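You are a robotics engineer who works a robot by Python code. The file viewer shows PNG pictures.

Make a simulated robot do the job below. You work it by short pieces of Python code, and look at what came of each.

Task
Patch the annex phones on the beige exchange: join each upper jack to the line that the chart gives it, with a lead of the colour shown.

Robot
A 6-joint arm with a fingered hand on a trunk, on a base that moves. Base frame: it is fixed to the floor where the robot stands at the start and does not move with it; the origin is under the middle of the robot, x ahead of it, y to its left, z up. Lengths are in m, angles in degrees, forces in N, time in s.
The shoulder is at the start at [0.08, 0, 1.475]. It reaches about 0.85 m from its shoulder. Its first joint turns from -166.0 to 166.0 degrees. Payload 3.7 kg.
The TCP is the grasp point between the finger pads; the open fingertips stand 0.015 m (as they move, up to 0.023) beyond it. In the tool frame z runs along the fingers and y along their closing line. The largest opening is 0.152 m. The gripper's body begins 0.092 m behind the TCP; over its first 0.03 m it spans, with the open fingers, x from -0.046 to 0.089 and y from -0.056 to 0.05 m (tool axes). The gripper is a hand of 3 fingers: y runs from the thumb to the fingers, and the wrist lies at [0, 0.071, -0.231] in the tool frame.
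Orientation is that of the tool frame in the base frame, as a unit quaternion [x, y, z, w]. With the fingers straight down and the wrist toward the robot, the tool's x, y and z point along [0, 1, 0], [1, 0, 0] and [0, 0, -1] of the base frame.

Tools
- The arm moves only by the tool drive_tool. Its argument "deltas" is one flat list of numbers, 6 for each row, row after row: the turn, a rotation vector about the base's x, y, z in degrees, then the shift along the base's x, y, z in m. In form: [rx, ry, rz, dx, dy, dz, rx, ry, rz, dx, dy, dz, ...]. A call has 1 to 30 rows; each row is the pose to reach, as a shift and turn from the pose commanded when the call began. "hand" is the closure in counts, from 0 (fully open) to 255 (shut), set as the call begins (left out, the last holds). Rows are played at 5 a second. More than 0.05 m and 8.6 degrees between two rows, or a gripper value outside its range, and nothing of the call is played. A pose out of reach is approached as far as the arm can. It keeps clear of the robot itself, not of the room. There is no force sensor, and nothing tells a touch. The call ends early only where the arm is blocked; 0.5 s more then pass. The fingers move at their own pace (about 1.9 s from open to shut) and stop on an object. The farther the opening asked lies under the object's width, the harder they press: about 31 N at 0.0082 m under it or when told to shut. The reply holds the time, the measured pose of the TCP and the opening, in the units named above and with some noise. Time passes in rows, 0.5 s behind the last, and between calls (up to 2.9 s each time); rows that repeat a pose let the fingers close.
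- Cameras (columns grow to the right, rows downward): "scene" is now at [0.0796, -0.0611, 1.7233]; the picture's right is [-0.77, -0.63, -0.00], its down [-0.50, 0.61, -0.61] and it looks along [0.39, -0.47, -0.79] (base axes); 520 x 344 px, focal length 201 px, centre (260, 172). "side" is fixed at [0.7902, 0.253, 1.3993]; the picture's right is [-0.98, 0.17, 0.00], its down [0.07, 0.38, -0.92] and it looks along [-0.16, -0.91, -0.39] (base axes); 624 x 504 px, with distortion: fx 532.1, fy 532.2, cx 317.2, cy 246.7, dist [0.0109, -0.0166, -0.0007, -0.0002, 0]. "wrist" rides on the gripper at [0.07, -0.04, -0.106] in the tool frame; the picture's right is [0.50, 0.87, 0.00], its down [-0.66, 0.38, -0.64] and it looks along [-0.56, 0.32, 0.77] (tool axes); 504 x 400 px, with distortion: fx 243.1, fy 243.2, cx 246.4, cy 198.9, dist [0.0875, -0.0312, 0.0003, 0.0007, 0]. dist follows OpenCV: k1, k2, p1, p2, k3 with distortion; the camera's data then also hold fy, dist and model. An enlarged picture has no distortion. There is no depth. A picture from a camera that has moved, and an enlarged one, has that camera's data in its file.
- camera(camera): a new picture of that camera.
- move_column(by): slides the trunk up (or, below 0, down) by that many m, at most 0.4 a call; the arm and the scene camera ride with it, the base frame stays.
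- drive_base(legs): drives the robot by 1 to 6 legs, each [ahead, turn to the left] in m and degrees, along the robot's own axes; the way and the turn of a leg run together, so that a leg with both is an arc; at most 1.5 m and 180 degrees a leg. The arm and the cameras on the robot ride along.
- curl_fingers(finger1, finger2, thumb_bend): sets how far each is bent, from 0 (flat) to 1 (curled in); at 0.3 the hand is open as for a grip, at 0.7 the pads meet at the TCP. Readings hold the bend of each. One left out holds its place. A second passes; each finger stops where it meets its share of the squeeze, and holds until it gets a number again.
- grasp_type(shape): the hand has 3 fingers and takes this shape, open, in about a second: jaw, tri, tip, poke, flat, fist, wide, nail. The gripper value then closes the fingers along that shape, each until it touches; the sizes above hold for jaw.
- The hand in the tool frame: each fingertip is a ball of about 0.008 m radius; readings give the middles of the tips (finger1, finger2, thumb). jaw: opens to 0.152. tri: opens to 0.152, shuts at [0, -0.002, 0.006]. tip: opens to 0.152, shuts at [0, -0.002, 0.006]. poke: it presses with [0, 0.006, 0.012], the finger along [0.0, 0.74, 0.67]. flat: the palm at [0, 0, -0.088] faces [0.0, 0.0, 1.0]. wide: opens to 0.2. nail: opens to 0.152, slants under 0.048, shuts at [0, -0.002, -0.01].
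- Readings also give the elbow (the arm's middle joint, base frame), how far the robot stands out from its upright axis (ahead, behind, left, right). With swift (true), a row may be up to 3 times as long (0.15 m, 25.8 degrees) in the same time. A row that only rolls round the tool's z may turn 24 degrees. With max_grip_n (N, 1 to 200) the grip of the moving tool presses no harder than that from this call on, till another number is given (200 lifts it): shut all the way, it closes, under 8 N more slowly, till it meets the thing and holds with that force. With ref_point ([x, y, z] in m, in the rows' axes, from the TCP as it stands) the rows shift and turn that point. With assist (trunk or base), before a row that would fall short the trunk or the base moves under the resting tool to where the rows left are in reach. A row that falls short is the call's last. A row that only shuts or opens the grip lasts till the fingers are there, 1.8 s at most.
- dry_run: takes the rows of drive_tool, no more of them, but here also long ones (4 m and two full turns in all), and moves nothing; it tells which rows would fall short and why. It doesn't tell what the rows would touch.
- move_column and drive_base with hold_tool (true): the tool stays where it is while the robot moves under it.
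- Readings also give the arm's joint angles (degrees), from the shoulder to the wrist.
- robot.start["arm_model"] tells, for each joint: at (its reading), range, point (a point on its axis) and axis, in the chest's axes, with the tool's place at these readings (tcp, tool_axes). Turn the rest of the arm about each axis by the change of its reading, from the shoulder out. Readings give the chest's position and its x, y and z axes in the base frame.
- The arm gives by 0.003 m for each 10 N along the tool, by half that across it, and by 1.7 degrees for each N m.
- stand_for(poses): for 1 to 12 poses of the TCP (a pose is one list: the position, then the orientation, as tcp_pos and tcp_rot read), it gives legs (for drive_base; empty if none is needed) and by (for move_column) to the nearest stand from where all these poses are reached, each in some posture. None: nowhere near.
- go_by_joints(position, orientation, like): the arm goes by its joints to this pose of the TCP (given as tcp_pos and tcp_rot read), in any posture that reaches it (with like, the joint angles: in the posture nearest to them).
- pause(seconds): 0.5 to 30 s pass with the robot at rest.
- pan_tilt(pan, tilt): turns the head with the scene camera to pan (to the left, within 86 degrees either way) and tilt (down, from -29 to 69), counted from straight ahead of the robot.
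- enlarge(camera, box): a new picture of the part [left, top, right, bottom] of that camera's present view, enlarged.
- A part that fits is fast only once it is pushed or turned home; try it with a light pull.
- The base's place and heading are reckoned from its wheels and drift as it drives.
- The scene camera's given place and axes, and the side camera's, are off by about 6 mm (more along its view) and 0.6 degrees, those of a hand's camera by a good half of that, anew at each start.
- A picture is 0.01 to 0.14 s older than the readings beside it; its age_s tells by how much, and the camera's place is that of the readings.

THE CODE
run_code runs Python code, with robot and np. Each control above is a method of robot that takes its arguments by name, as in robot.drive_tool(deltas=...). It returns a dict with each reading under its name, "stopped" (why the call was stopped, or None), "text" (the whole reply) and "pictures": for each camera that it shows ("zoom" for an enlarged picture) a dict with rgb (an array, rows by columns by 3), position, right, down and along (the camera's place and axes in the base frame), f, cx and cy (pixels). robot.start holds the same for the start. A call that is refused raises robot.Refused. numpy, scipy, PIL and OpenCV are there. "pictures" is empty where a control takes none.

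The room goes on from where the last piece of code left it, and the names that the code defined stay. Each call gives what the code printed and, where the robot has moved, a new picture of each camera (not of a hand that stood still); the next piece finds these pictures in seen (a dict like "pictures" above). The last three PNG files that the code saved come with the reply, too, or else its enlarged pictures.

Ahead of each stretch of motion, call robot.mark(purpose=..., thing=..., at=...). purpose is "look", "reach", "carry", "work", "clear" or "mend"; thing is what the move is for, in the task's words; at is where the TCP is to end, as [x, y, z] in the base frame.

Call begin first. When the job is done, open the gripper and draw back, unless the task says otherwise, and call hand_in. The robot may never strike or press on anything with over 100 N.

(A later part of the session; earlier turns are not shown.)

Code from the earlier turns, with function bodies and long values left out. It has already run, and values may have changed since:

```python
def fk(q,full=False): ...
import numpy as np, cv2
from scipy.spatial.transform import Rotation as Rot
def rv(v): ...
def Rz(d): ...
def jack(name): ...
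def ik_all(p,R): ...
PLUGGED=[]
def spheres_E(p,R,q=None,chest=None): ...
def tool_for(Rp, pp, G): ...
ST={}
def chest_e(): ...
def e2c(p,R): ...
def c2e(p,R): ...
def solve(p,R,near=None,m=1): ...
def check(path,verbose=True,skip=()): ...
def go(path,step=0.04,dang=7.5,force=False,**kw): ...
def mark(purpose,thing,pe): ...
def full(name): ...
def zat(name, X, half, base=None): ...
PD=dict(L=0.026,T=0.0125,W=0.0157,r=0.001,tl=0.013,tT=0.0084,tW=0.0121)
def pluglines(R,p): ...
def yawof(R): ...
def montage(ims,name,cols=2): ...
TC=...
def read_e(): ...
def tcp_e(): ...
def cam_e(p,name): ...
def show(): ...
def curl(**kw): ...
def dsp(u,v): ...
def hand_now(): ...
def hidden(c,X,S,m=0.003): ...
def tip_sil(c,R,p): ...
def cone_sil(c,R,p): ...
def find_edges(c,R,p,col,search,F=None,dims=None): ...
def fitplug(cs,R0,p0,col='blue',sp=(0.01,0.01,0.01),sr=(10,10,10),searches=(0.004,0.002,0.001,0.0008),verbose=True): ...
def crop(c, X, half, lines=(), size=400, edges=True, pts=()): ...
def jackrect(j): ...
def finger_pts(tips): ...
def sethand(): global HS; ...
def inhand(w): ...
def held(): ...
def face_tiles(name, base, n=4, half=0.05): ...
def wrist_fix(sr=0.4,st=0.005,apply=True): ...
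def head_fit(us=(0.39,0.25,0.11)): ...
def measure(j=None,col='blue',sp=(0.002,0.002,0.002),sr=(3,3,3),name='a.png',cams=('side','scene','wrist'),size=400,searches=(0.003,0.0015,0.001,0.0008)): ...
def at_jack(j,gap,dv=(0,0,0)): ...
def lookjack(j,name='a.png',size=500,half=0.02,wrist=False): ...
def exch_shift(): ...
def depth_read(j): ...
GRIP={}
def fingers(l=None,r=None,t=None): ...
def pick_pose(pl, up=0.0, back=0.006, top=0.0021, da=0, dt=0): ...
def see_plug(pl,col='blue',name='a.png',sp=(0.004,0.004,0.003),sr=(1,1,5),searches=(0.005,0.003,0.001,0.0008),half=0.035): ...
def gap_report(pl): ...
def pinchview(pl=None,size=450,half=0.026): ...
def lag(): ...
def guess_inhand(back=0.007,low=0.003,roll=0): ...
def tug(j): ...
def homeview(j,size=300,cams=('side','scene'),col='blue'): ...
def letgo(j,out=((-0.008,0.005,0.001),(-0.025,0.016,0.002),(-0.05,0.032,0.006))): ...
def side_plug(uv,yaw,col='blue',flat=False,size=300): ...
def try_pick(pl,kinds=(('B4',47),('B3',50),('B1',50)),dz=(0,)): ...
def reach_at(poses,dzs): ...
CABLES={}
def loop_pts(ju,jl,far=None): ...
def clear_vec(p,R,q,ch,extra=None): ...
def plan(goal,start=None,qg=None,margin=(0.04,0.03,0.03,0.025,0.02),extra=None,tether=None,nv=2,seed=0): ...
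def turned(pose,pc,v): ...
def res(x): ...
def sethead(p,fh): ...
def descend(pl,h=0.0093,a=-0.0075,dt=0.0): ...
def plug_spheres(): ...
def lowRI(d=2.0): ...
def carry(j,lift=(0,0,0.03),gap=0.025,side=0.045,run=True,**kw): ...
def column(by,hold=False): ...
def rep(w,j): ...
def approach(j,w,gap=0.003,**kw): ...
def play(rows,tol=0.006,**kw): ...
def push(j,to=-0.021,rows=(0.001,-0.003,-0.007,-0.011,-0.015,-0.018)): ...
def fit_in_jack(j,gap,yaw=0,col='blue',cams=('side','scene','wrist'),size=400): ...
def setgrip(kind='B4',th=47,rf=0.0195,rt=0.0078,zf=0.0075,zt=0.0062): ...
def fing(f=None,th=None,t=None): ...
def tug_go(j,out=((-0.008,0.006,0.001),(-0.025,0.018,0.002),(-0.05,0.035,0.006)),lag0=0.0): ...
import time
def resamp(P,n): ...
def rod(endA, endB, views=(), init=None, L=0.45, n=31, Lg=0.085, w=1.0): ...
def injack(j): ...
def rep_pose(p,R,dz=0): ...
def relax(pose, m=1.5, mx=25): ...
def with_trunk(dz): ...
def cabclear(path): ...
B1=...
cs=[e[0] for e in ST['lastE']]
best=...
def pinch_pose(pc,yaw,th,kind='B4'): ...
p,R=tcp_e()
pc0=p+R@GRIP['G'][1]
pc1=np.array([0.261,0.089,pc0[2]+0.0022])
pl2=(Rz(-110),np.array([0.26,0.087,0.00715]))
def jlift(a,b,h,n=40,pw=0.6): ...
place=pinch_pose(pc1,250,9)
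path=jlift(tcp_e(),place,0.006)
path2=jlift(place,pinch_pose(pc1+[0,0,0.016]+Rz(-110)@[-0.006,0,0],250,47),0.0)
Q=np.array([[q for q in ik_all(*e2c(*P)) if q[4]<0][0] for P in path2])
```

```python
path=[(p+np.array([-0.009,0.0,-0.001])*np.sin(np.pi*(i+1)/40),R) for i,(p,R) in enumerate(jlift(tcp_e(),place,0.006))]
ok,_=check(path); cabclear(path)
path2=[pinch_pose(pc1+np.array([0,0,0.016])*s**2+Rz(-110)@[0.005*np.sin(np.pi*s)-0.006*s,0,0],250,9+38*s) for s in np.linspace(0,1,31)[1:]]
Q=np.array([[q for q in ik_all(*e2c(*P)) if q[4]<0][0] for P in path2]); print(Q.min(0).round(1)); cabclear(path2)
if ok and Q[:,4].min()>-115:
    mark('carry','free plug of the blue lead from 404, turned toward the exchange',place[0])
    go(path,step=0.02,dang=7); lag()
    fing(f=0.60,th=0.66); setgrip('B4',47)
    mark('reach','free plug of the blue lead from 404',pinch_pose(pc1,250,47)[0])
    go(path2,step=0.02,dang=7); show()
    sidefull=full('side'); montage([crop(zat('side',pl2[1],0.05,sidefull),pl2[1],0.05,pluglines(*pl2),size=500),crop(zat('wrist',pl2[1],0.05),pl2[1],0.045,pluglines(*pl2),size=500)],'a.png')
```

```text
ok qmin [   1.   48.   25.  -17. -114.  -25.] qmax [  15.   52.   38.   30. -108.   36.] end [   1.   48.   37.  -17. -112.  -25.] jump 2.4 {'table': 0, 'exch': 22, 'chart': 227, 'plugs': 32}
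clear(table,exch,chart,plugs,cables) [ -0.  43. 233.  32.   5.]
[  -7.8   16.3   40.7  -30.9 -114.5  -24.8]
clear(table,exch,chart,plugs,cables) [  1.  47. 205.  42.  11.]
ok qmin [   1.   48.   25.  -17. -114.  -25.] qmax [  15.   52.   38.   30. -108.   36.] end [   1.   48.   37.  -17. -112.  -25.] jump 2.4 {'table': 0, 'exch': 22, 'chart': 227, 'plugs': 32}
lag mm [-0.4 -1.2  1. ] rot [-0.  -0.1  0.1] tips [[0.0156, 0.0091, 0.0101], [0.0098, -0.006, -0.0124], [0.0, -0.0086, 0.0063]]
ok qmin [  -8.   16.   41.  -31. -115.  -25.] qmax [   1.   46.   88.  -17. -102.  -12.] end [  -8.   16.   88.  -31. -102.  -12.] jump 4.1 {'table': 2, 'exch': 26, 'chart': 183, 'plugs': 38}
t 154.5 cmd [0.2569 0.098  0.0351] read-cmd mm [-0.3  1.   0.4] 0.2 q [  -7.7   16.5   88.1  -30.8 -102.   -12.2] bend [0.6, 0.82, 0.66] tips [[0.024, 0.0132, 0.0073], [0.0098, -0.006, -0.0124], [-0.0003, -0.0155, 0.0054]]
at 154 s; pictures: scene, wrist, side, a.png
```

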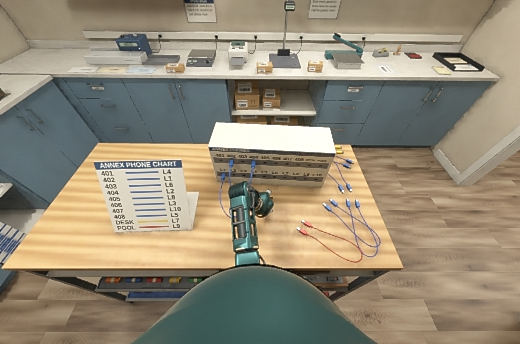

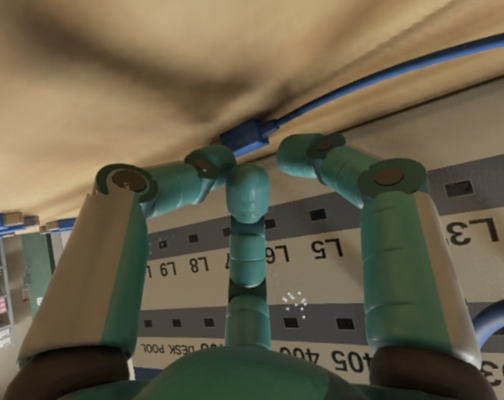

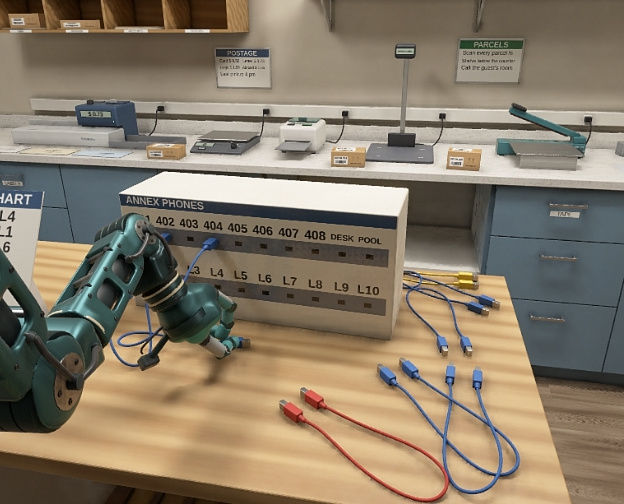

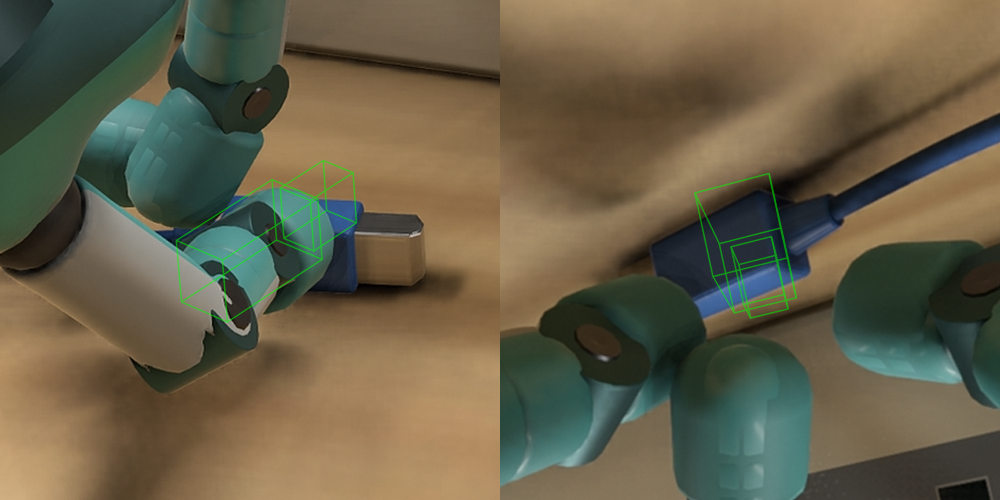

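```python
wrist_fix()
cs=[zat('side',pl2[1],0.035,sidefull),zat('wrist',pl2[1],0.04)]
X=np.array([0.248,0.085,0.00715])
w=fitplug(cs,Rz(200),X,sp=(0.01,0.01,0.001),sr=(1,1,15),searches=(0.008,0.005,0.003,0.0015,0.001,0.0008)); print(w[1],yawof(w[0])%360); B1=w
c2=zat('side',[0.36,0.12,0.05],0.13,sidefull)
montage([crop(c_,w[1],0.03,pluglines(*w),size=500) for c_ in cs]+[c2.rgb],'a.png',cols=3)
for th in (47,40,30,20,10,0,-10):
    setgrip('B4',th); print(th,[rep_pose(*pick_pose(B1,back=0.006,top=0.005),dz) for dz in (0,)])
setgrip('B4',47)
```

```text
face: n 20 inl 13 med 0.8 rot [ 0.13 -0.07  0.09] shift mm [ 0.5  -0.88  0.36]
plug: n [48, 56] inl 81 med 0.93 rot [ 2.   0.3 -8.6] shift mm [-4.25  5.89 -1.64]
[0.254  0.0809 0.0055] 191.4297399092067
47 [('no', None, [-4, 37, 141, 22, -12])]
40 [('no', None, [-3, 37, 157, 30, -23])]
30 [('OK', [-4, 50, 29, -2, -104, 47], [-3, 20, 173, 17, -19])]
20 [('OK', [0, 51, 30, 5, -107, 40], [-2, 15, 186, 16, -6])]
10 [('OK', [5, 57, 16, 12, -102, 33], [-1, 8, 199, 24, -1])]
0 [('no', None, [0, 24, 216, 37, -7])]
-10 [('no', None, [1, 17, 236, 32, -8])]
at 154 s; pictures: a.png
```

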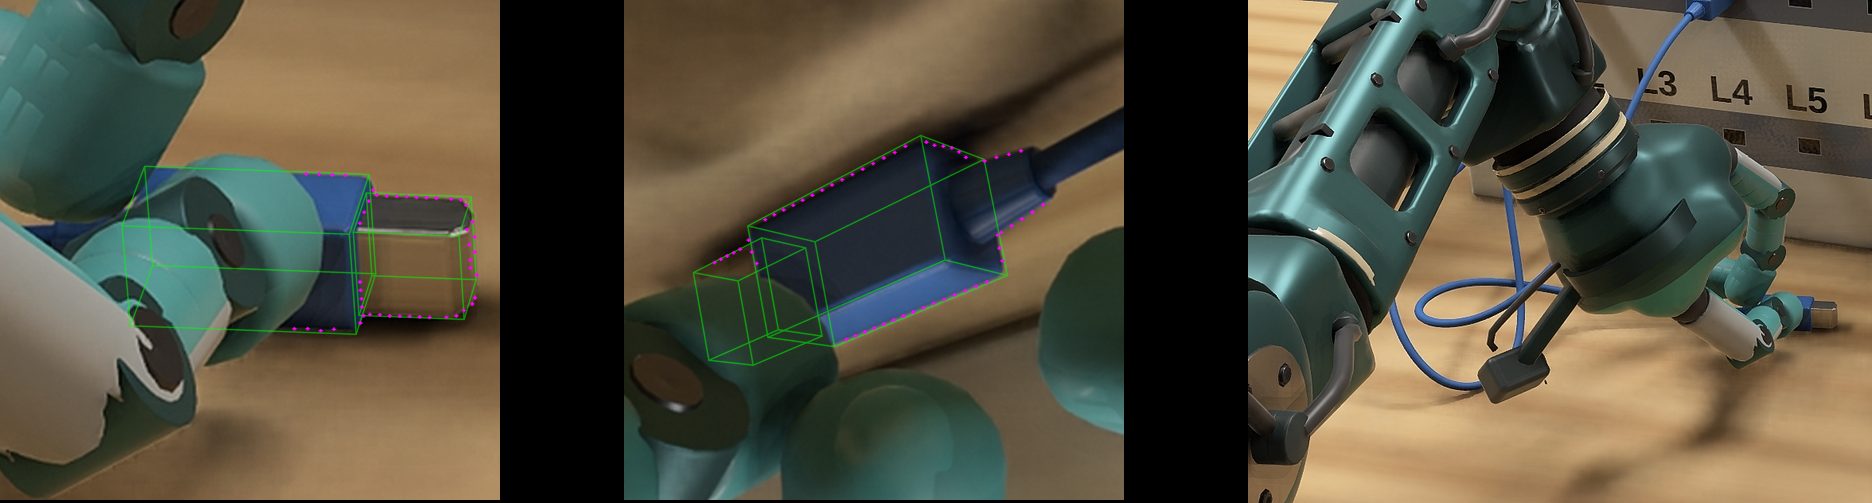

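```python
print('read-cmd',(read_e()[0]-tcp_e()[0])*1e3)
w=fitplug(cs[:1],Rz(191),np.array([0.254,0.081,0.00715]),sp=(0.01,0.01,1e-5),sr=(.01,.01,15),searches=(0.003,0.0015,0.001,0.0008)); print('side only',w[1],yawof(w[0])%360)
w=fitplug(cs[1:],Rz(191),np.array([0.254,0.081,0.00715]),sp=(0.004,0.004,0.003),sr=(1,1,15),searches=(0.003,0.0015,0.001,0.0008)); print('wrist only',w[1],yawof(w[0])%360)
B1=(Rz(191.5),np.array([0.254,0.081,0.00715]))
for dz in (-0.01,-0.02,-0.03):
    print('dz',dz)
    for th in (-15,-8,0,10,20,30,40,50):
        o=[]
        for y in (191,205,220,235,250):
            r_=rep_pose(*pinch_pose([0.257,0.082,0.009],y,th),dz)
            o.append('%s %3s/%4s e%3d c%3d'%(r_[0],r_[1][2] if r_[1] else '-',r_[1][4] if r_[1] else '-',r_[2][1],r_[2][4]))
        print('%4d'%th,' | '.join(o))
```

```text
read-cmd [-0.5318  0.9573  0.2041]
plug: n [45] inl 23 med 2.5 rot [-0.   0.  12.9] shift mm [ 0.45 -5.33  0.  ]
side only [0.2525 0.0861 0.0072] 203.85766639307496
plug: n [59] inl 55 med 0.25 rot [-0.7  0.4  0.2] shift mm [-1.25 -1.99 -0.81]
wrist only [0.2548 0.0832 0.0063] 191.14983156270912
dz -0.01
 -15 no   -/   - e 15 c  6 | no   -/   - e -4 c 10 | no   -/   - e-20 c 17 | no   -/   - e-33 c 26 | no   -/   - e-40 c 35
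  -8 no   -/   - e 19 c -9 | no   -/   - e  6 c -2 | no   -/   - e -6 c  9 | no   -/   - e-14 c 22 | no   -/   - e-19 c 35
   0 no   -/   - e 24 c-10 | no   -/   - e 17 c -9 | no   -/   - e 12 c  4 | no   -/   - e  8 c 19 | no   -/   - e  7 c 30
  10 OK  28/-110 e  8 c -3 | OK  28/-112 e  8 c -3 | OK  30/-113 e 10 c  1 | OK  34/-114 e 13 c 16 | OK  39/-113 e 18 c 23
  20 OK  35/-111 e 15 c -4 | no  43/-115 e 24 c -2 | no  49/-117 e 34 c  1 | no  55/-117 e 45 c 11 | OK  60/-115 e 54 c 19
  30 OK  35/-109 e 19 c-16 | OK  48/-114 e 38 c-16 | no  59/-116 e 57 c -4 | OK  67/-115 e 64 c  3 | OK  73/-111 e 64 c 17
  40 OK  27/-103 e 24 c-25 | OK  49/-111 e 49 c-19 | OK  63/-112 e 58 c -7 | OK  73/-110 e 64 c -3 | OK  81/-105 e 69 c 16
  50 no   -/   - e 37 c -9 | OK  45/-107 e 51 c-23 | OK  64/-108 e 59 c -9 | OK  76/-104 e 64 c -7 | OK  85/ -97 e 69 c 15
dz -0.02
 -15 no   -/   - e 15 c  6 | no   -/   - e -4 c 10 | no   -/   - e-20 c 17 | no   -/   - e-33 c 26 | no   -/   - e-40 c 35
  -8 no   -/   - e 19 c -9 | no   -/   - e  6 c -2 | no   -/   - e -6 c  9 | no   -/   - e-14 c 22 | no   -/   - e-19 c 35
   0 no   -/   - e 24 c-10 | no   -/   - e 17 c -9 | no   -/   - e 12 c  4 | no   -/   - e  8 c 19 | no   -/   - e  7 c 30
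  10 OK  33/-114 e  8 c -3 | no  33/-116 e  8 c -3 | no  35/-117 e 10 c  1 | no  38/-117 e 13 c 16 | no  42/-116 e 18 c 23
  20 OK  39/-114 e 15 c -4 | no  46/-118 e 24 c -2 | no  52/-120 e 34 c  1 | no  58/-119 e 45 c 11 | no  63/-117 e 54 c 19
  30 OK  39/-112 e 19 c-16 | no  51/-117 e 38 c-16 | no  61/-118 e 57 c -4 | no  69/-117 e 64 c  3 | OK  75/-113 e 64 c 17
  40 OK  33/-107 e 24 c-25 | OK  52/-114 e 49 c-19 | OK  65/-115 e 58 c -7 | OK  75/-112 e 64 c -3 | OK  83/-107 e 69 c 16
  50 no   -/   - e 37 c -9 | OK  49/-109 e 51 c-23 | OK  66/-110 e 59 c -9 | OK  78/-105 e 64 c -7 | OK  87/ -98 e 69 c 15
dz -0.03
 -15 no   -/   - e 15 c  6 | no   -/   - e -4 c 10 | no   -/   - e-20 c 17 | no   -/   - e-33 c 26 | no   -/   - e-40 c 35
  -8 no   -/   - e 19 c -9 | no   -/   - e  6 c -2 | no   -/   - e -6 c  9 | no   -/   - e-14 c 22 | no   -/   - e-19 c 35
   0 OK  20/-111 e -1 c-10 | no   -/   - e 17 c -9 | no   -/   - e 12 c  4 | no   -/   - e  8 c 19 | no   -/   - e  7 c 30
  10 no  37/-117 e  8 c -3 | no  37/-119 e  8 c -3 | no  39/-120 e 10 c  1 | no  42/-120 e 13 c 16 | no  45/-118 e 18 c 23
  20 no  42/-117 e 15 c -4 | no  48/-120 e 24 c -2 | no  54/-122 e 34 c  1 | no  60/-122 e 45 c 11 | no  65/-119 e 54 c 19
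  30 OK  42/-115 e 19 c-16 | no  54/-119 e 38 c-16 | no  63/-120 e 57 c -4 | no  71/-119 e 64 c  3 | OK  77/-115 e 64 c 17
  40 OK  37/-111 e 24 c-25 | no  55/-116 e 49 c-19 | no  67/-116 e 58 c -7 | OK  77/-114 e 64 c -3 | OK  84/-108 e 69 c 16
  50 OK  20/-101 e 31 c -9 | OK  52/-112 e 51 c-23 | OK  68/-112 e 59 c -9 | OK  80/-107 e 64 c -7 | OK  89/-100 e 69 c 15
at 154 s; pictures: none, as the robot has not moved
```

```python
def views(poses,name='a.png',ctr=(0.32,0.11,0.11),sc=1500,size=480,cables=None):
    ims=[]
    for p,R in poses:
        S=[q for q in ik_all(*e2c(p,R)) if q[4]<0]; S=spheres_E(p,R,S[0] if S else None,chest_e())
        for ax in ((0,1,2,-1,1),(0,2,1,-1,-1),(1,2,0,1,-1)):
            im=np.full((size,size,3),255,np.uint8); a,b,d,sa,sb=ax
            I=lambda X:(int(size/2+sa*(X[a]-ctr[a])*sc),int(size/2+sb*(X[b]-ctr[b])*sc))
            cv2.rectangle(im,I([0,-0.157,0]),I([0.494,0,0.226]),(200,180,140),2)
            for j in PLUGGED: cv2.rectangle(im,I(jack(j)+[-0.007,0,-0.006]),I(jack(j)+[0.007,0.027,0.006]),(0,0,200),1)
            for s in S: cv2.circle(im,I(s),int(s[3]*sc),(0,150,140),1,cv2.LINE_AA)
            for k,C in (cables or CABLES).items():
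                dd=(np.linalg.norm(C[:,None]-S[None,:,:3],axis=2)-S[None,:,3]).min(1)
                for X,e in zip(C,dd): cv2.circle(im,I(X),3,(255,0,0) if e<0.002 else (60,60,255),-1)
            ims.append(im)
    montage(ims,name,cols=3)
for y,th in ((203,8),(203,12),(203,18),(208,12)):
    print(y,th,[rep_pose(*pinch_pose([0.257,0.083,0.0095],y,th),dz) for dz in (0,-0.01)])
views([pinch_pose([0.257,0.083,0.0095],203,10),pinch_pose([0.257,0.083,0.0095],203,20)])
```

```text
203 8 [('no', None, [1, 30, 203, 33, -1]), ('OK', [5, 55, 23, 8, -110, 21], [1, 6, 203, 31, -1])]
203 12 [('OK', [3, 52, 28, 5, -110, 24], [1, 12, 197, 27, -4]), ('OK', [3, 51, 33, 6, -114, 24], [1, 12, 197, 27, -4])]
203 18 [('OK', [1, 48, 37, 2, -112, 28], [0, 21, 188, 25, 1]), ('no', [1, 47, 41, 2, -115, 28], [0, 21, 188, 25, 1])]
208 12 [('OK', [3, 52, 29, 3, -111, 19], [1, 13, 198, 28, 0]), ('OK', [3, 50, 34, 3, -114, 19], [1, 13, 198, 28, 0])]
at 154 s; pictures: a.png
```

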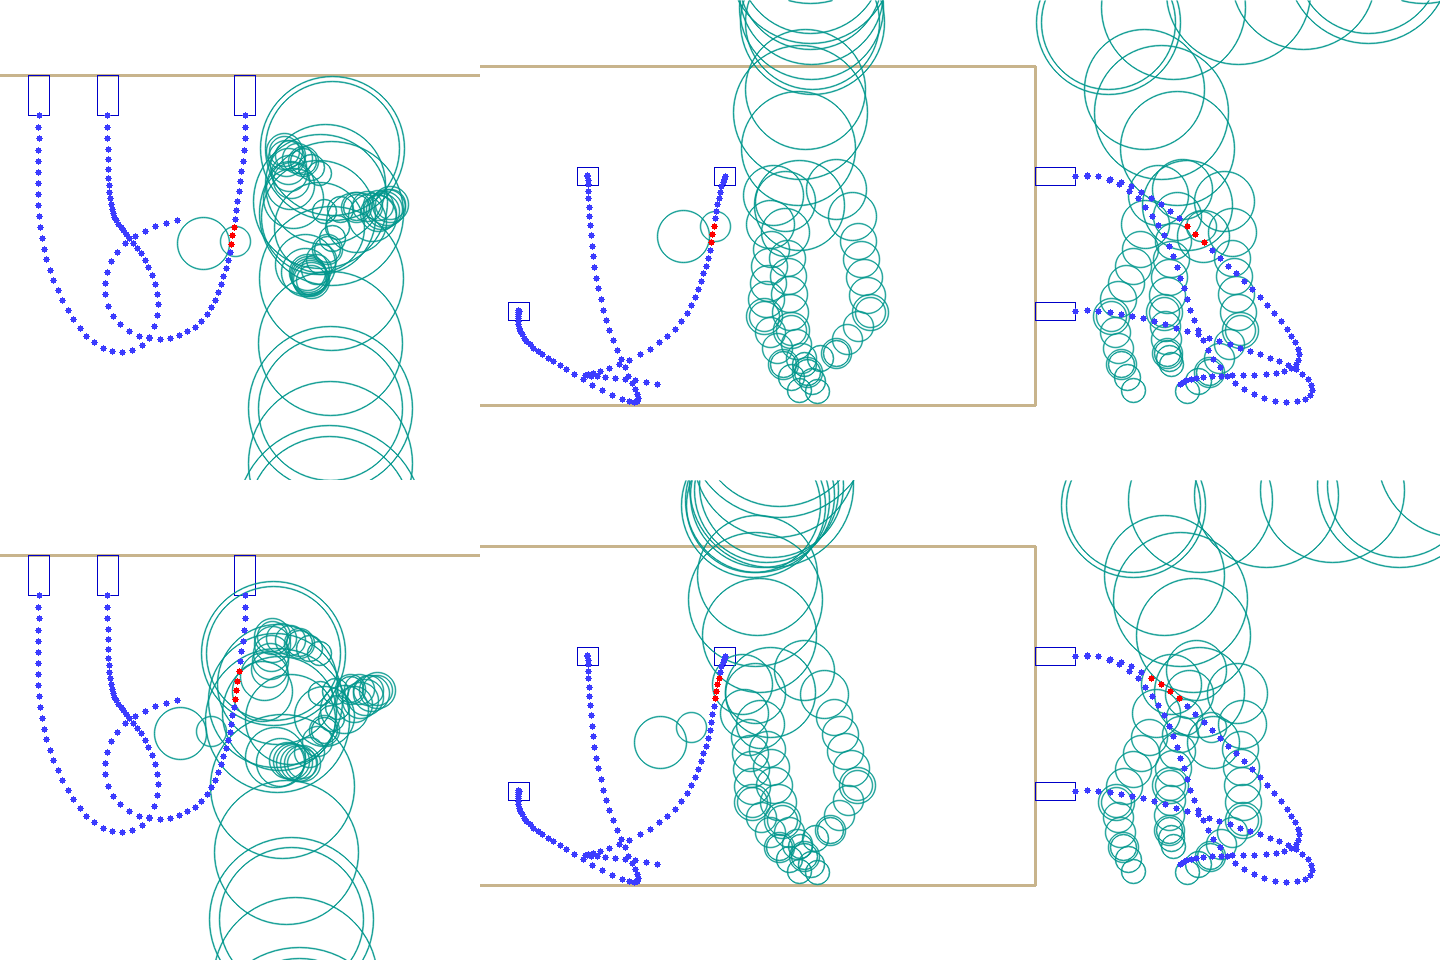

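```python
setgrip('B4',22); p,R=tcp_e(); pc0=p+R@GRIP['G'][1]; print(pc0)
pc1=B1[1]+B1[0]@[-0.006,0,0]+[0,0,0.018]
path=[]
for s in np.linspace(0,1,41)[1:]:
    e=s*s*(3-2*s); path.append(pinch_pose(pc0+(pc1-pc0)*e,250+(195-250)*e**1.3,47+(22-47)*np.sin(np.pi/2*min(1,s*1.3))))
ok,_=check(path); cabclear(path)
print(rep_pose(*pinch_pose(pc1-[0,0,0.016],195,22)))
```

```text
[0.2638 0.0937 0.0268]
LIMIT qmin [  -7.   17.   41.  -30. -120.  -15.] qmax [  -1.   48.   88.    3. -103.   38.] end [  -1.   48.   41.    3. -114.   38.] jump 2.5 {'table': 15, 'exch': 27, 'chart': 178, 'plugs': 26}
clear(table,exch,chart,plugs,cables) [ 15.  37. 178.  26.  -6.]
('OK', [-1, 49, 34, 2, -109, 38], [0, 19, 182, 19, -11])
at 154 s; pictures: none, as the robot has not moved
```

```python
hov=pinch_pose(pc1,195,22)
qa=solve(*tcp_e(),m=-1); qb=solve(*hov,m=-1); print(qa,qb)
path=[]
for s in np.linspace(0,1,41)[1:]:
    e=np.array([s**1.2,s**0.8,s**0.8,s**1.2,1-(1-s)**3,s**1.5]); q=qa+(qb-qa)*e; p,R=c2e(*fk(q)); path.append((p,R))
path[-1]=hov
for p,R in path[::4]:
    a=R@GRIP['G'][0]; print((p+R@GRIP['G'][1]).round(3),'cam',(p+R@TC[1]).round(3),(clear_vec(p,R,solve(p,R,m=-1),chest_e())*1e3).round())
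check(path)
```

```text
[  -7.7451   16.3377   88.3519  -30.8062 -102.041   -12.127 ] [  -0.9021   47.5805   40.5661    2.5617 -113.9915   38.3835]
[0.265 0.091 0.023] cam [0.315 0.21  0.052] [ 12.  78. 178.  94.   7.]
[0.267 0.087 0.014] cam [0.323 0.201 0.053] [  3.  73. 171.  91.   5.]
[0.268 0.085 0.009] cam [0.33  0.192 0.056] [ -2.  70. 169.  85.  -1.]
[0.268 0.083 0.006] cam [0.337 0.183 0.06 ] [ -4.  66. 170.  73.  -6.]
[0.269 0.081 0.006] cam [0.344 0.173 0.065] [ -5.  63. 172.  63.  -9.]
[0.268 0.079 0.007] cam [0.35  0.162 0.07 ] [ -4.  58. 176.  53.  -9.]
[0.267 0.077 0.009] cam [0.355 0.15  0.076] [ -2.  53. 180.  45.  -6.]
[0.266 0.077 0.012] cam [0.359 0.138 0.083] [  2.  45. 178.  38.  -8.]
[0.264 0.077 0.016] cam [0.362 0.126 0.089] [  6.  36. 177.  33.  -9.]
[0.262 0.079 0.021] cam [0.365 0.114 0.097] [ 11.  30. 178.  29.  -7.]
ok qmin [  -8.   18.   41.  -30. -114.  -12.] qmax [  -1.   48.   86.    3. -103.   38.] end [  -1.   48.   41.    3. -114.   38.] jump 2.2 {'table': -5, 'exch': 27, 'chart': 169, 'plugs': 26}
at 154 s; pictures: none, as the robot has not moved
```

```python
def j5(P):
    S=[q for q in ik_all(*e2c(*P)) if q[4]<0]; return S[0] if S else None
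path=[]
for s in np.linspace(0,1,41)[1:]:
    e=s*s*(3-2*s); pc=pc0+(pc1-pc0)*e; y=250+(195-250)*e**1.2; th=47+(22-47)*np.sin(np.pi/2*min(1,s*1.15))
    pc=pc+[0,-0.022*np.sin(np.pi*s)**1.5,0]
    path.append(pinch_pose(pc,y,th))
for p,R in path[::4]:
    q=j5((p,R)); print((p+R@GRIP['G'][1]).round(3),'cam',(p+R@TC[1]).round(3),q.round(),(clear_vec(p,R,q,chest_e())*1e3).round())
ok,best=check(path)
```

```text
[0.264 0.093 0.027] cam [0.313 0.213 0.054] [  -8.   17.   88.  -30. -103.  -13.] [ 15.  80. 182.  95.   8.]
[0.264 0.088 0.027] cam [0.315 0.204 0.064] [  -6.   21.   84.  -29. -107.  -14.] [ 16.  75. 182.  89.   7.]
[0.263 0.081 0.027] cam [0.32  0.191 0.073] [  -6.   26.   78.  -26. -110.  -12.] [ 16.  66. 179.  81.   6.]
[0.263 0.074 0.026] cam [0.328 0.175 0.081] [  -5.   31.   70.  -23. -113.   -7.] [ 16.  57. 177.  67.   2.]
[0.262 0.068 0.026] cam [0.338 0.157 0.089] [  -4.   37.   61.  -19. -114.    0.] [ 16.  50. 179.  50.  -6.]
[0.262 0.066 0.026] cam [0.347 0.14  0.094] [  -3.   42.   52.  -14. -115.    9.] [ 16.  42. 185.  38.  -8.]
[0.261 0.066 0.026] cam [0.355 0.125 0.098] [  -2.   46.   44.   -8. -114.   18.] [ 16.  32. 183.  30.  -5.]
[0.261 0.07  0.025] cam [0.36  0.114 0.101] [  -2.   48.   39.   -4. -113.   26.] [ 16.  26. 181.  25.  -7.]
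[0.26  0.075 0.025] cam [0.363 0.107 0.102] [  -1.   49.   38.    0. -113.   33.] [ 16.  24. 180.  24.  -7.]
[0.26  0.08  0.025] cam [0.365 0.104 0.102] [  -1.   48.   39.    2. -113.   37.] [ 16.  25. 180.  25.  -6.]
ok qmin [  -8.   17.   38.  -30. -115.  -14.] qmax [  -1.   49.   88.    3. -103.   38.] end [  -1.   48.   41.    3. -114.   38.] jump 2.3 {'table': 15, 'exch': 24, 'chart': 177, 'plugs': 24}
at 154 s; pictures: none, as the robot has not moved
```

```python
mark('mend','free plug of the blue lead from 404',pinch_pose(pc1-[0,0,0.016],195,22)[0])
go(path,step=0.02,dang=7); show()
sidefull=full('side')
cs=[zat('side',B1[1],0.03,sidefull),zat('wrist',B1[1],0.035)]
w=fitplug(cs,*B1,sp=(0.005,0.005,0.001),sr=(1,1,8),searches=(0.005,0.003,0.0015,0.001,0.0008)); print(w[1],yawof(w[0])%360)
montage([crop(c_,w[1],0.03,pluglines(*w),size=450) for c_ in cs]+[zat('side',[0.33,0.11,0.07],0.11,sidefull).rgb],'a.png',cols=3); gap_report(w)
```

```text
ok qmin [  -8.   17.   38.  -30. -115.  -14.] qmax [  -1.   49.   88.    3. -103.   38.] end [  -1.   48.   41.    3. -114.   38.] jump 2.3 {'table': 15, 'exch': 24, 'chart': 177, 'plugs': 24}
t 157.2 cmd [0.2556 0.0882 0.0332] read-cmd mm [ 0.8  0.6 -0.2] 0.3 q [  -1.    47.7   39.9    2.4 -113.5   38.5] bend [0.6, 0.82, 0.66] tips [[0.024, 0.0132, 0.0073], [0.0098, -0.006, -0.0124], [-0.0003, -0.0155, 0.0054]]
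plug: n [58, 24] inl 57 med 1.06 rot [0.9 7.9 1.1] shift mm [ 1.51  8.84 -0.34]
[0.2543 0.072  0.0068] 192.71233750862527
balls (a,t,height) mm  left [-11.2  10.8  25. ] right [-11.9 -26.8  24. ] tucked [-20.  -14.3  40.9]
at 157 s; pictures: scene, wrist, side, a.png
```

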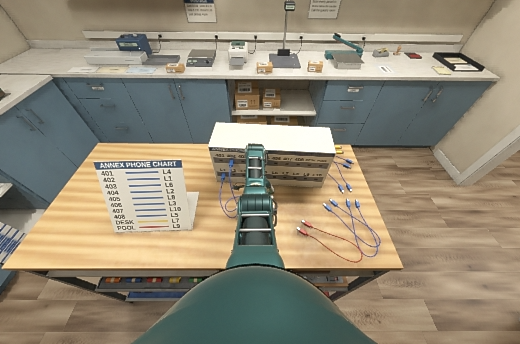

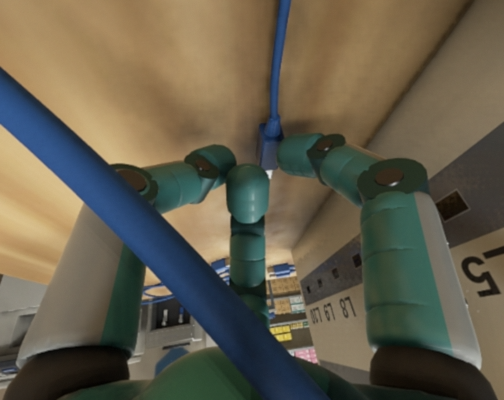

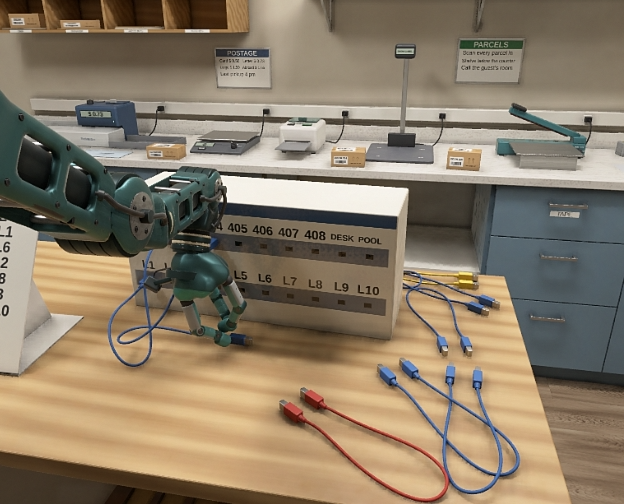

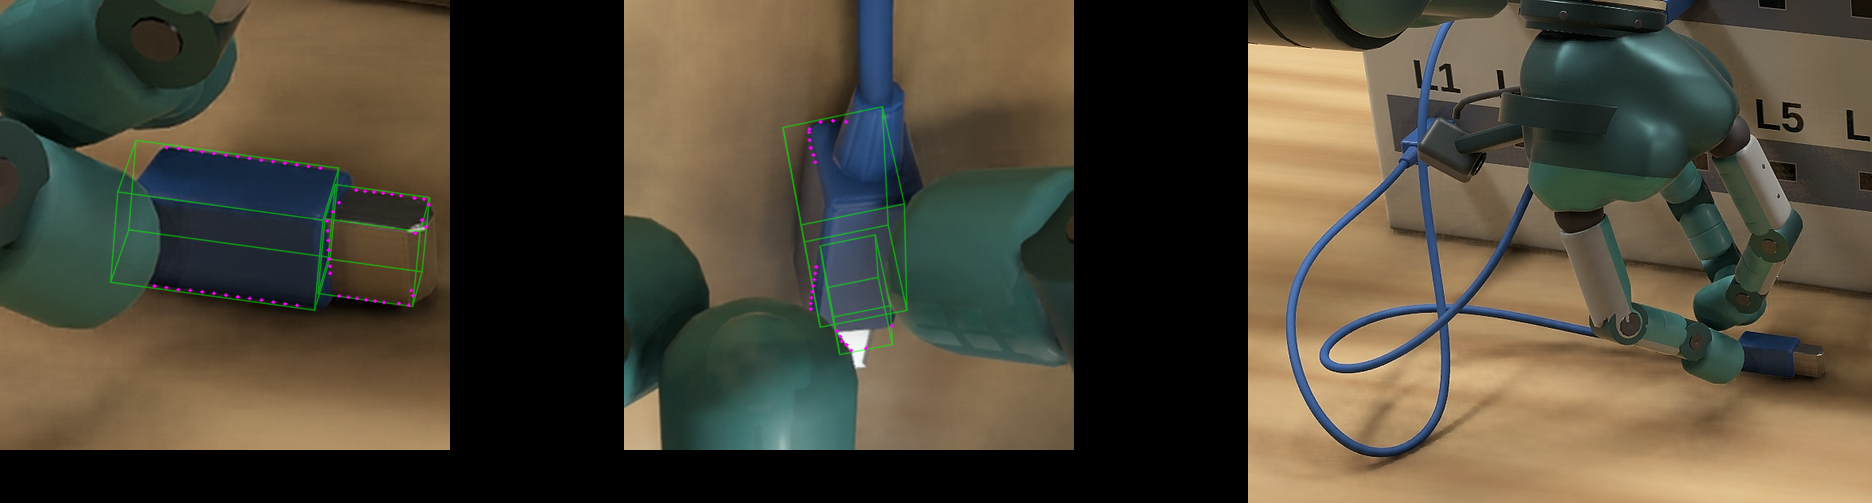

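```python
def multifit(cs,R0,p0,col='blue',n=10,dp=0.003,dr=8,sp=(0.004,0.004,0.002),sr=(5,5,8),seed=0,searches=(0.003,0.0015,0.001,0.0008)):
    rng=np.random.default_rng(seed); best=None
    import io,contextlib
    for k in range(n):
        Rk=R0@rv(np.radians(rng.normal(size=3)*np.minimum(dr,sr))*(k>0)); pk=p0+R0@(rng.normal(size=3)*np.minimum(dp,sp))*(k>0)
        f=io.StringIO()
        with contextlib.redirect_stdout(f): w=fitplug(cs,Rk,pk,col,sp=sp,sr=sr,searches=searches)
        if w is None: continue
        R,p=w; sc=0
        for c,(q,N,uv,nn,pp,wt) in ST['lastE']:
            e=((c.proj(q@R.T+p)-uv)*nn).sum(1)/np.maximum(0.5,pp*0.00010)/wt; sc+=np.exp(-e**2/4).sum()
        if best is None or sc>best[0]: best=(sc,w,ST['lastE'],f.getvalue())
    ST['lastE']=best[2]; ST['score']=best[0]; print('score',round(best[0],1),best[3].strip()); return best[1]
t0=time.time()
w=multifit(cs,Rz(188),np.array([0.252,0.071,0.0072])); print(w[1],Rot.from_matrix(w[0]).as_euler('ZYX',degrees=True).round(1),time.time()-t0)
montage([crop(c_,w[1],0.03,pluglines(*w),size=450) for c_ in cs],'a.png',cols=3); gap_report(w)
```

```text
score 69.3 plug: n [67, 30] inl 85 med 0.87 rot [13.5  2.4  3.1] shift mm [ 1.72  2.15 -0.12]
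[0.2521 0.0709 0.0061] [-178.9    0.6    2. ] 3.960263252258301
balls (a,t,height) mm  left [-15.3   7.2  25.7] right [ -8.4 -29.8  24.7] tucked [-18.9 -19.1  41.7]
at 157 s; pictures: a.png
```

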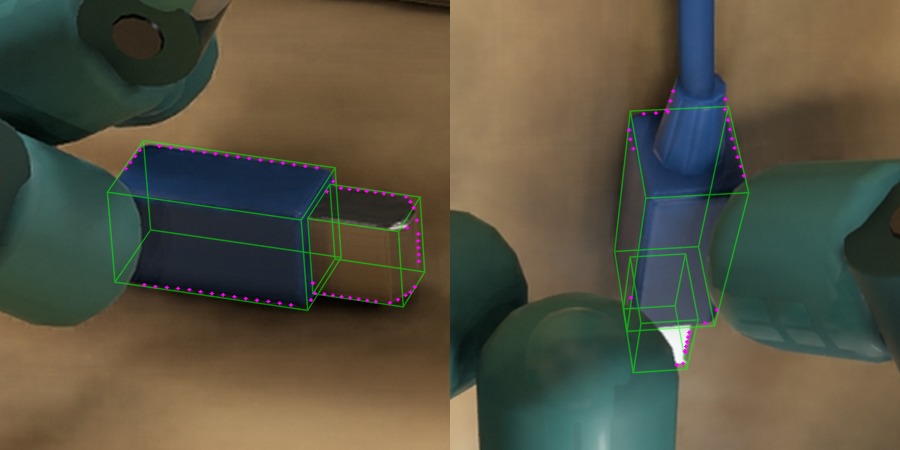

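```python
B1=(Rz(181),np.array([0.2521,0.0709,0.00715]))
for y in (186,190,194):
    print(y,[rep_pose(*pinch_pose([0.257,0.074,0.0098],y,th)) for th in (18,22,26)])
for y,n_ in ((205,0.076),(220,0.078),(235,0.08),(250,0.085),(260,0.09)):
    print(y,[rep_pose(*pinch_pose([0.25,n_,0.011],y,th))[:2] for th in (22,30,40,50)])
```

```text
186 [('no', None, [1, 23, 196, 14, 1]), ('no', None, [0, 23, 192, 12, -7]), ('no', None, [0, 23, 185, 13, -13])]
190 [('no', None, [1, 25, 194, 16, 0]), ('no', None, [0, 25, 190, 15, -6]), ('no', None, [0, 26, 185, 17, -11])]
194 [('no', None, [1, 27, 192, 19, 0]), ('OK', [0, 54, 23, 3, -103, 38], [0, 11, 188, 12, -7]), ('OK', [-2, 53, 25, 0, -103, 41], [0, 13, 184, 12, -11])]
205 [('OK', [0, 48, 37, -3, -111, 27]), ('OK', [-4, 44, 43, -8, -110, 31]), ('OK', [-8, 42, 44, -16, -108, 37]), ('OK', [-12, 41, 39, -23, -103, 44])]
220 [('OK', [0, 43, 48, -10, -114, 10]), ('OK', [-4, 38, 55, -15, -113, 14]), ('OK', [-8, 33, 60, -22, -110, 19]), ('OK', [-11, 30, 61, -29, -105, 26])]
235 [('OK', [0, 39, 55, -16, -115, -7]), ('OK', [-3, 33, 65, -20, -113, -4]), ('OK', [-6, 27, 71, -26, -108, 1]), ('OK', [-10, 22, 74, -32, -102, 8])]
250 [('OK', [0, 34, 63, -22, -113, -24]), ('OK', [-2, 28, 73, -24, -110, -21]), ('OK', [-4, 21, 80, -28, -103, -16]), ('OK', [-6, 15, 84, -32, -95, -10])]
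260 [('OK', [1, 32, 68, -24, -111, -35]), ('OK', [0, 25, 77, -25, -107, -33]), ('OK', [-2, 18, 85, -27, -99, -28]), ('OK', [-3, 12, 90, -30, -90, -21])]
at 157 s; pictures: none, as the robot has not moved
```

```python
def down_to(pl,Rt,h=0.0097,a=-0.0075,dt=0.0,**kw):
    R,p=pl; Rp=Rz(yawof(R)); m=np.array(ST['r']['fingertips'])[[GRIP['l'],GRIP['r']]].mean(0)
    tg=p+Rp@[a,dt,h-PD['W']/2]-Rt@m; q,R0=tcp_e(); d=tg-q; v=Rot.from_matrix(Rt@R0.T).as_rotvec()
    n=max(3,int(np.ceil(np.linalg.norm(d)/0.010))+1); rows=[]
    for s in np.linspace(0,1,n+1)[1:]:
        k=min(1,s*2); rows.append((q+d*[k,k,s**1.5 if s<0.6 else 1-(1-s)**1.3],rv(v*k)@R0))
    ok,_=check(rows)
    if not ok: raise RuntimeError('not ok')
    return play(rows,**kw)
Rt=pinch_pose([0,0,0],194,22)[1]
down_to(w,Rt,h=0.0098,a=-0.0075,dt=-0.0015,max_grip_n=6); lag(); gap_report(w)
fing(f=0.72,th=0.70); show(); gap_report(w)
sidefull=full('side'); cs=[zat('side',w[1],0.03,sidefull),zat('wrist',w[1],0.03)]
w=multifit(cs,Rz(186),w[1],n=12); print(w[1],Rot.from_matrix(w[0]).as_euler('ZYX',degrees=True).round(1))
montage([crop(c_,w[1],0.03,pluglines(*w),size=450) for c_ in cs],'a.png',cols=3); gap_report(w)
```

```text
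ok qmin [  -1.   51.   18.    3. -110.   38.] qmax [  -0.   56.   33.    3. -101.   39.] end [  -0.   56.   18.    3. -101.   38.] jump 10.1 {'table': 0, 'exch': 10, 'chart': 185, 'plugs': 10}
lag mm [-1.   1.2 -0.4] rot [-0.2  0.3  0.1] tips [[0.024, 0.0132, 0.0073], [0.0098, -0.006, -0.0124], [-0.0003, -0.0155, 0.0054]]
balls (a,t,height) mm  left [-10.6  17.1  10.3] right [ -4.4 -20.1   9.3] tucked [-14.6  -9.2  26.2]
t 159.8 cmd [0.2515 0.0785 0.0178] read-cmd mm [ 0.7  0.7 -1. ] 0.3 q [ -0.4  58.5  12.8   2.4 -97.   38.1] bend [0.62, 0.82, 0.7] tips [[0.0185, 0.0113, 0.0081], [0.0098, -0.006, -0.0124], [-0.0002, -0.0081, 0.0065]]
balls (a,t,height) mm  left [-6.7 12.7 10.3] right [ -0.7 -13.6  10.4] tucked [-14.6  -9.2  26.2]
score 42.0 plug: n [46, 13] inl 51 med 0.84 rot [1.2 0.3 6.7] shift mm [-1.32  2.04 -1.39]
[0.2495 0.0705 0.0056] [-168.2    5.2    3.9]
balls (a,t,height) mm  left [-6.9 13.9 10.8] right [ -5.9 -13.1  10.9] tucked [-18.8  -6.2  26.7]
at 160 s; pictures: scene, wrist, side, a.png
```

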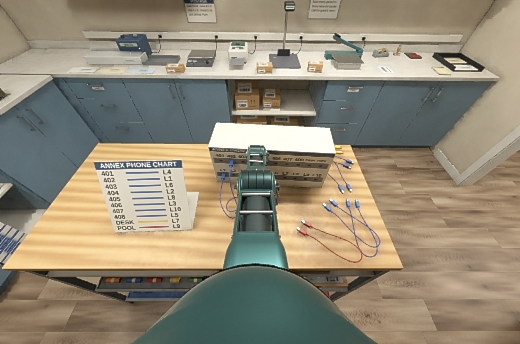

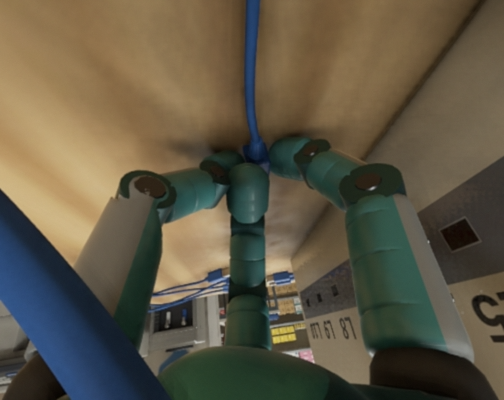

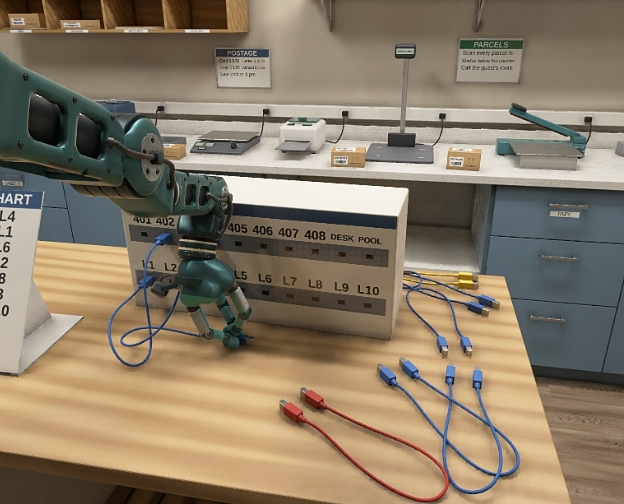

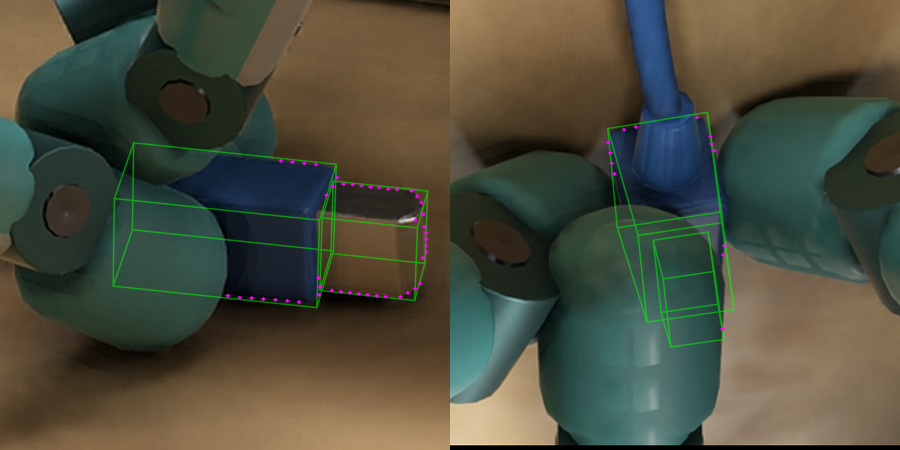

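```python
inhand(w); Gp=np.array(ST['r']['fingertips'])[[0,2]].mean(0)
def pin(pc,yaw,th):
    R=pinch_pose([0,0,0],yaw,th)[1]; return (np.array(pc)-R@Gp,R)
p,R=tcp_e(); pc0=p+R@Gp; print(pc0)
pcm=np.array([0.250,0.090,pc0[2]+0.002])
path=[]
for s in np.linspace(0,1,41)[1:]:
    e=s*s*(3-2*s); pc=pc0+(pcm-pc0)*np.array([e,e**2,0])+[0,0,0.002*np.sin(np.pi/2*min(1,s*3))]
    path.append(pin(pc,194+(258-194)*e,22))
ok,_=check(path); cabclear(path)
path2=[pin(pcm+[0,-0.003*s,-0.002*min(1,s*4)-0.002*s],258,22+28*s) for s in np.linspace(0,1,21)[1:]]
for P in path2[::4]+path2[-1:]:
    S=spheres_E(*P); i=np.argsort(S[:,2]-S[:,3])[:3]; print(j5(P).round(),[(int(k),round(1e3*(S[k,2]-S[k,3]),1)) for k in i],'cam z',round(S[-2,2],4),(clear_vec(*P,None,chest_e())*1e3).round())
```

```text
[0.2558 0.0714 0.0093]
out of reach [0.2515 0.0785 0.018 ]
clear(table,exch,chart,plugs,cables) [  1.  29. 188.  17.  -6.]
[   0.   31.   69.  -24. -111.  -33.] [(11, np.float64(2.5)), (39, np.float64(2.8)), (38, np.float64(7.1))] cam z 0.09 [  3.  62. 246.  76.  34.]
[  -0.   27.   75.  -25. -107.  -30.] [(11, np.float64(0.5)), (39, np.float64(0.8)), (38, np.float64(4.3))] cam z 0.0766 [  0.  67. 242.  88.  34.]
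[  -1.   23.   80.  -26. -104.  -28.] [(11, np.float64(0.0)), (39, np.float64(0.4)), (38, np.float64(3.0))] cam z 0.0641 [  0.  73. 238. 101.  34.]
[ -2.  19.  83. -27. -99. -25.] [(11, np.float64(-0.4)), (39, np.float64(-0.0)), (38, np.float64(1.7))] cam z 0.0511 [ -0.  78. 235. 106.  34.]
[ -3.  15.  86. -29. -94. -22.] [(11, np.float64(-0.8)), (39, np.float64(-0.4)), (38, np.float64(0.4))] cam z 0.0376 [ -1.  77. 232. 110.  35.]
[ -4.  13.  87. -30. -89. -19.] [(11, np.float64(-1.2)), (36, np.float64(-1.0)), (39, np.float64(-0.7))] cam z 0.0273 [ -1.  76. 230. 113.  36.]
at 160 s; pictures: none, as the robot has not moved
```

```python
path=[]
for s in np.linspace(0,1,41)[1:]:
    e=s*s*(3-2*s); pc=pc0+(pcm-pc0)*np.array([e,0.22*min(1,s*30)+0.78*e**2,0])+[0,0,0.002*np.sin(np.pi/2*min(1,s*6))]
    path.append(pin(pc,194+(258-194)*e,22))
ok,_=check(path); cabclear(path)
if ok:
    mark('mend','free plug of the blue lead from 404, turned toward the exchange',path2[-1][0])
    go(path+path2,step=0.015,dang=6); show(); lag()
    sidefull=full('side'); g=(Rz(258),pcm+[0,-0.003,0]+Rz(258)@[0.006,0,0]); g[1][2]=0.006
    cs=[zat('side',g[1],0.03,sidefull),zat('wrist',g[1],0.03)]
    w=multifit(cs,*g,n=14,sr=(5,12,8),dr=10); print(w[1],Rot.from_matrix(w[0]).as_euler('ZYX',degrees=True).round(1))
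    montage([crop(c_,w[1],0.03,pluglines(*w),size=450) for c_ in cs],'a.png',cols=3); gap_report(w)
```

```text
ok qmin [  -1.   32.   24.  -24. -115.  -33.] qmax [   1.   54.   67.    3. -103.   38.] end [   1.   32.   67.  -24. -111.  -33.] jump 10.9 {'table': 1, 'exch': 13, 'chart': 187, 'plugs': 13}
clear(table,exch,chart,plugs,cables) [  1.  32. 187.  20.  -7.]
ok qmin [  -4.   13.   24.  -30. -115.  -33.] qmax [  1.  54.  87.   3. -89.  38.] end [ -4.  13.  87. -30. -89. -19.] jump 10.9 {'table': -1, 'exch': 13, 'chart': 187, 'plugs': 13}
t 163.9 cmd [0.2427 0.0904 0.0159] read-cmd mm [-0.1  0.3  1.1] 0.3 q [ -3.7  12.7  87.4 -30.2 -89.3 -18.8] bend [0.63, 0.82, 0.7] tips [[0.018, 0.0101, 0.0082], [0.0098, -0.0042, -0.0123], [0.0003, -0.0093, 0.0073]]
lag mm [-0.1  0.3  1.1] rot [-0.2 -0.1  0.2] tips [[0.018, 0.0101, 0.0082], [0.0098, -0.0042, -0.0123], [0.0003, -0.0093, 0.0073]]
score 32.8 plug: n [32, 10] inl 41 med 0.93 rot [-0.8 -0.9 -8.5] shift mm [ 1.76 -1.9  -0.84]
[0.2465 0.0798 0.0052] [-110.5   -0.9   -0.8]
balls (a,t,height) mm  left [-9.9 12.9  8.8] right [ -6.1 -13.1   7.9] tucked [-24.8  -6.6  18.3]
at 164 s; pictures: scene, wrist, side, a.png
```

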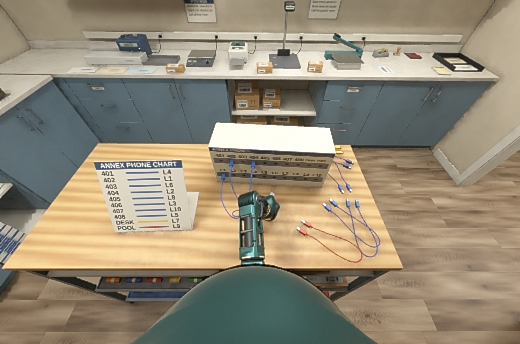

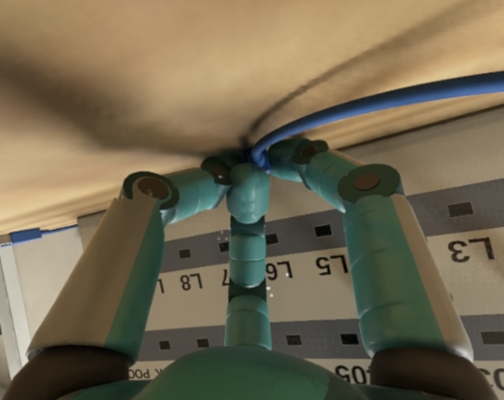

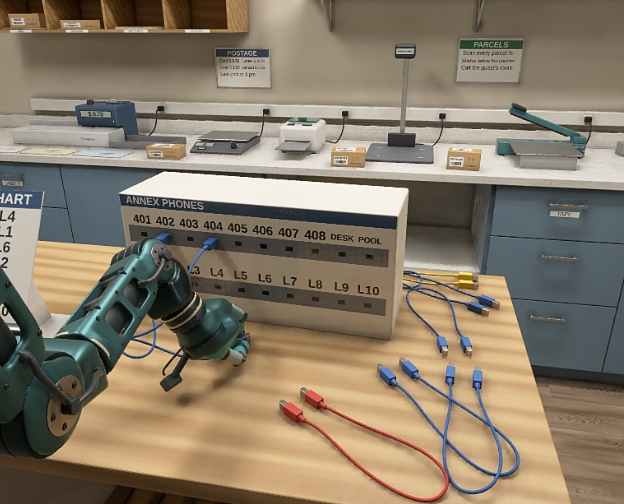

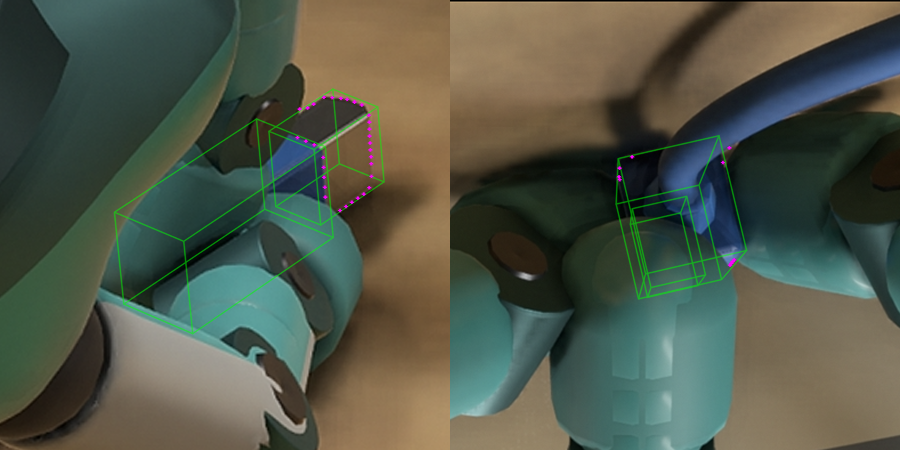

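```python
setgrip('B4',47); inhand(w); ST['RI']=lowRI(2); ST['what']='blue lead from 404'
p,R=tcp_e()
mark('carry','blue lead from 404 to jack L2',at_jack('L2',-0.0127)[0])
play([(p+[0,0,0.004],R),(p+[0,0,0.012],R)],max_grip_n=200); fing(f=0.74,th=0.70); show()
via=at_jack('L2',0.022,(-0.135,0,0.035))
print(rep_pose(*via),rep_pose(*at_jack('L2',-0.02),-0.035),rep_pose(*at_jack('L2',-0.0127),-0.035))
path=plan(via,extra=plug_spheres(),margin=(0.03,0.012,0.03,0.02,0.015)); check(path)
views([via,at_jack('L2',0.0)],ctr=(0.32,0.11,0.11))
```

```text
t 165.8 cmd [0.2427 0.0904 0.0279] read-cmd mm [ 0.7  0.8 -1. ] 0.2 q [ -3.7  12.8  89.8 -30.2 -91.7 -20.2] bend [0.65, 0.82, 0.7] tips [[0.0134, 0.0084, 0.0072], [0.0092, -0.0051, -0.0131], [0.0, -0.0103, 0.0079]]
('OK', [30, 32, 35, 69, -85, -69], [33, 47, 285, 51, 53]) ('OK', [11, 32, 34, 75, -68, -65], [-2, 5, 153, 30, -7]) ('OK', [11, 30, 39, 74, -69, -62], [-2, 12, 152, 30, -8])
plan len 0.09 clear(table,exch,chart,plugs,cables) [  9.  14. 211.  50.  28.] mid [ 32.  14. 254.  55.  28.] tcp lo [0.24 0.05 0.03] hi [0.26 0.09 0.09]
ok qmin [ -3.  13.  35. -29. -97. -69.] qmax [ 30.  32.  92.  69. -85. -21.] end [ 30.  32.  35.  69. -85. -69.] jump 1.8 {'table': 12, 'exch': 36, 'chart': 214, 'plugs': 50}
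at 166 s; pictures: scene, wrist, side, a.png
```

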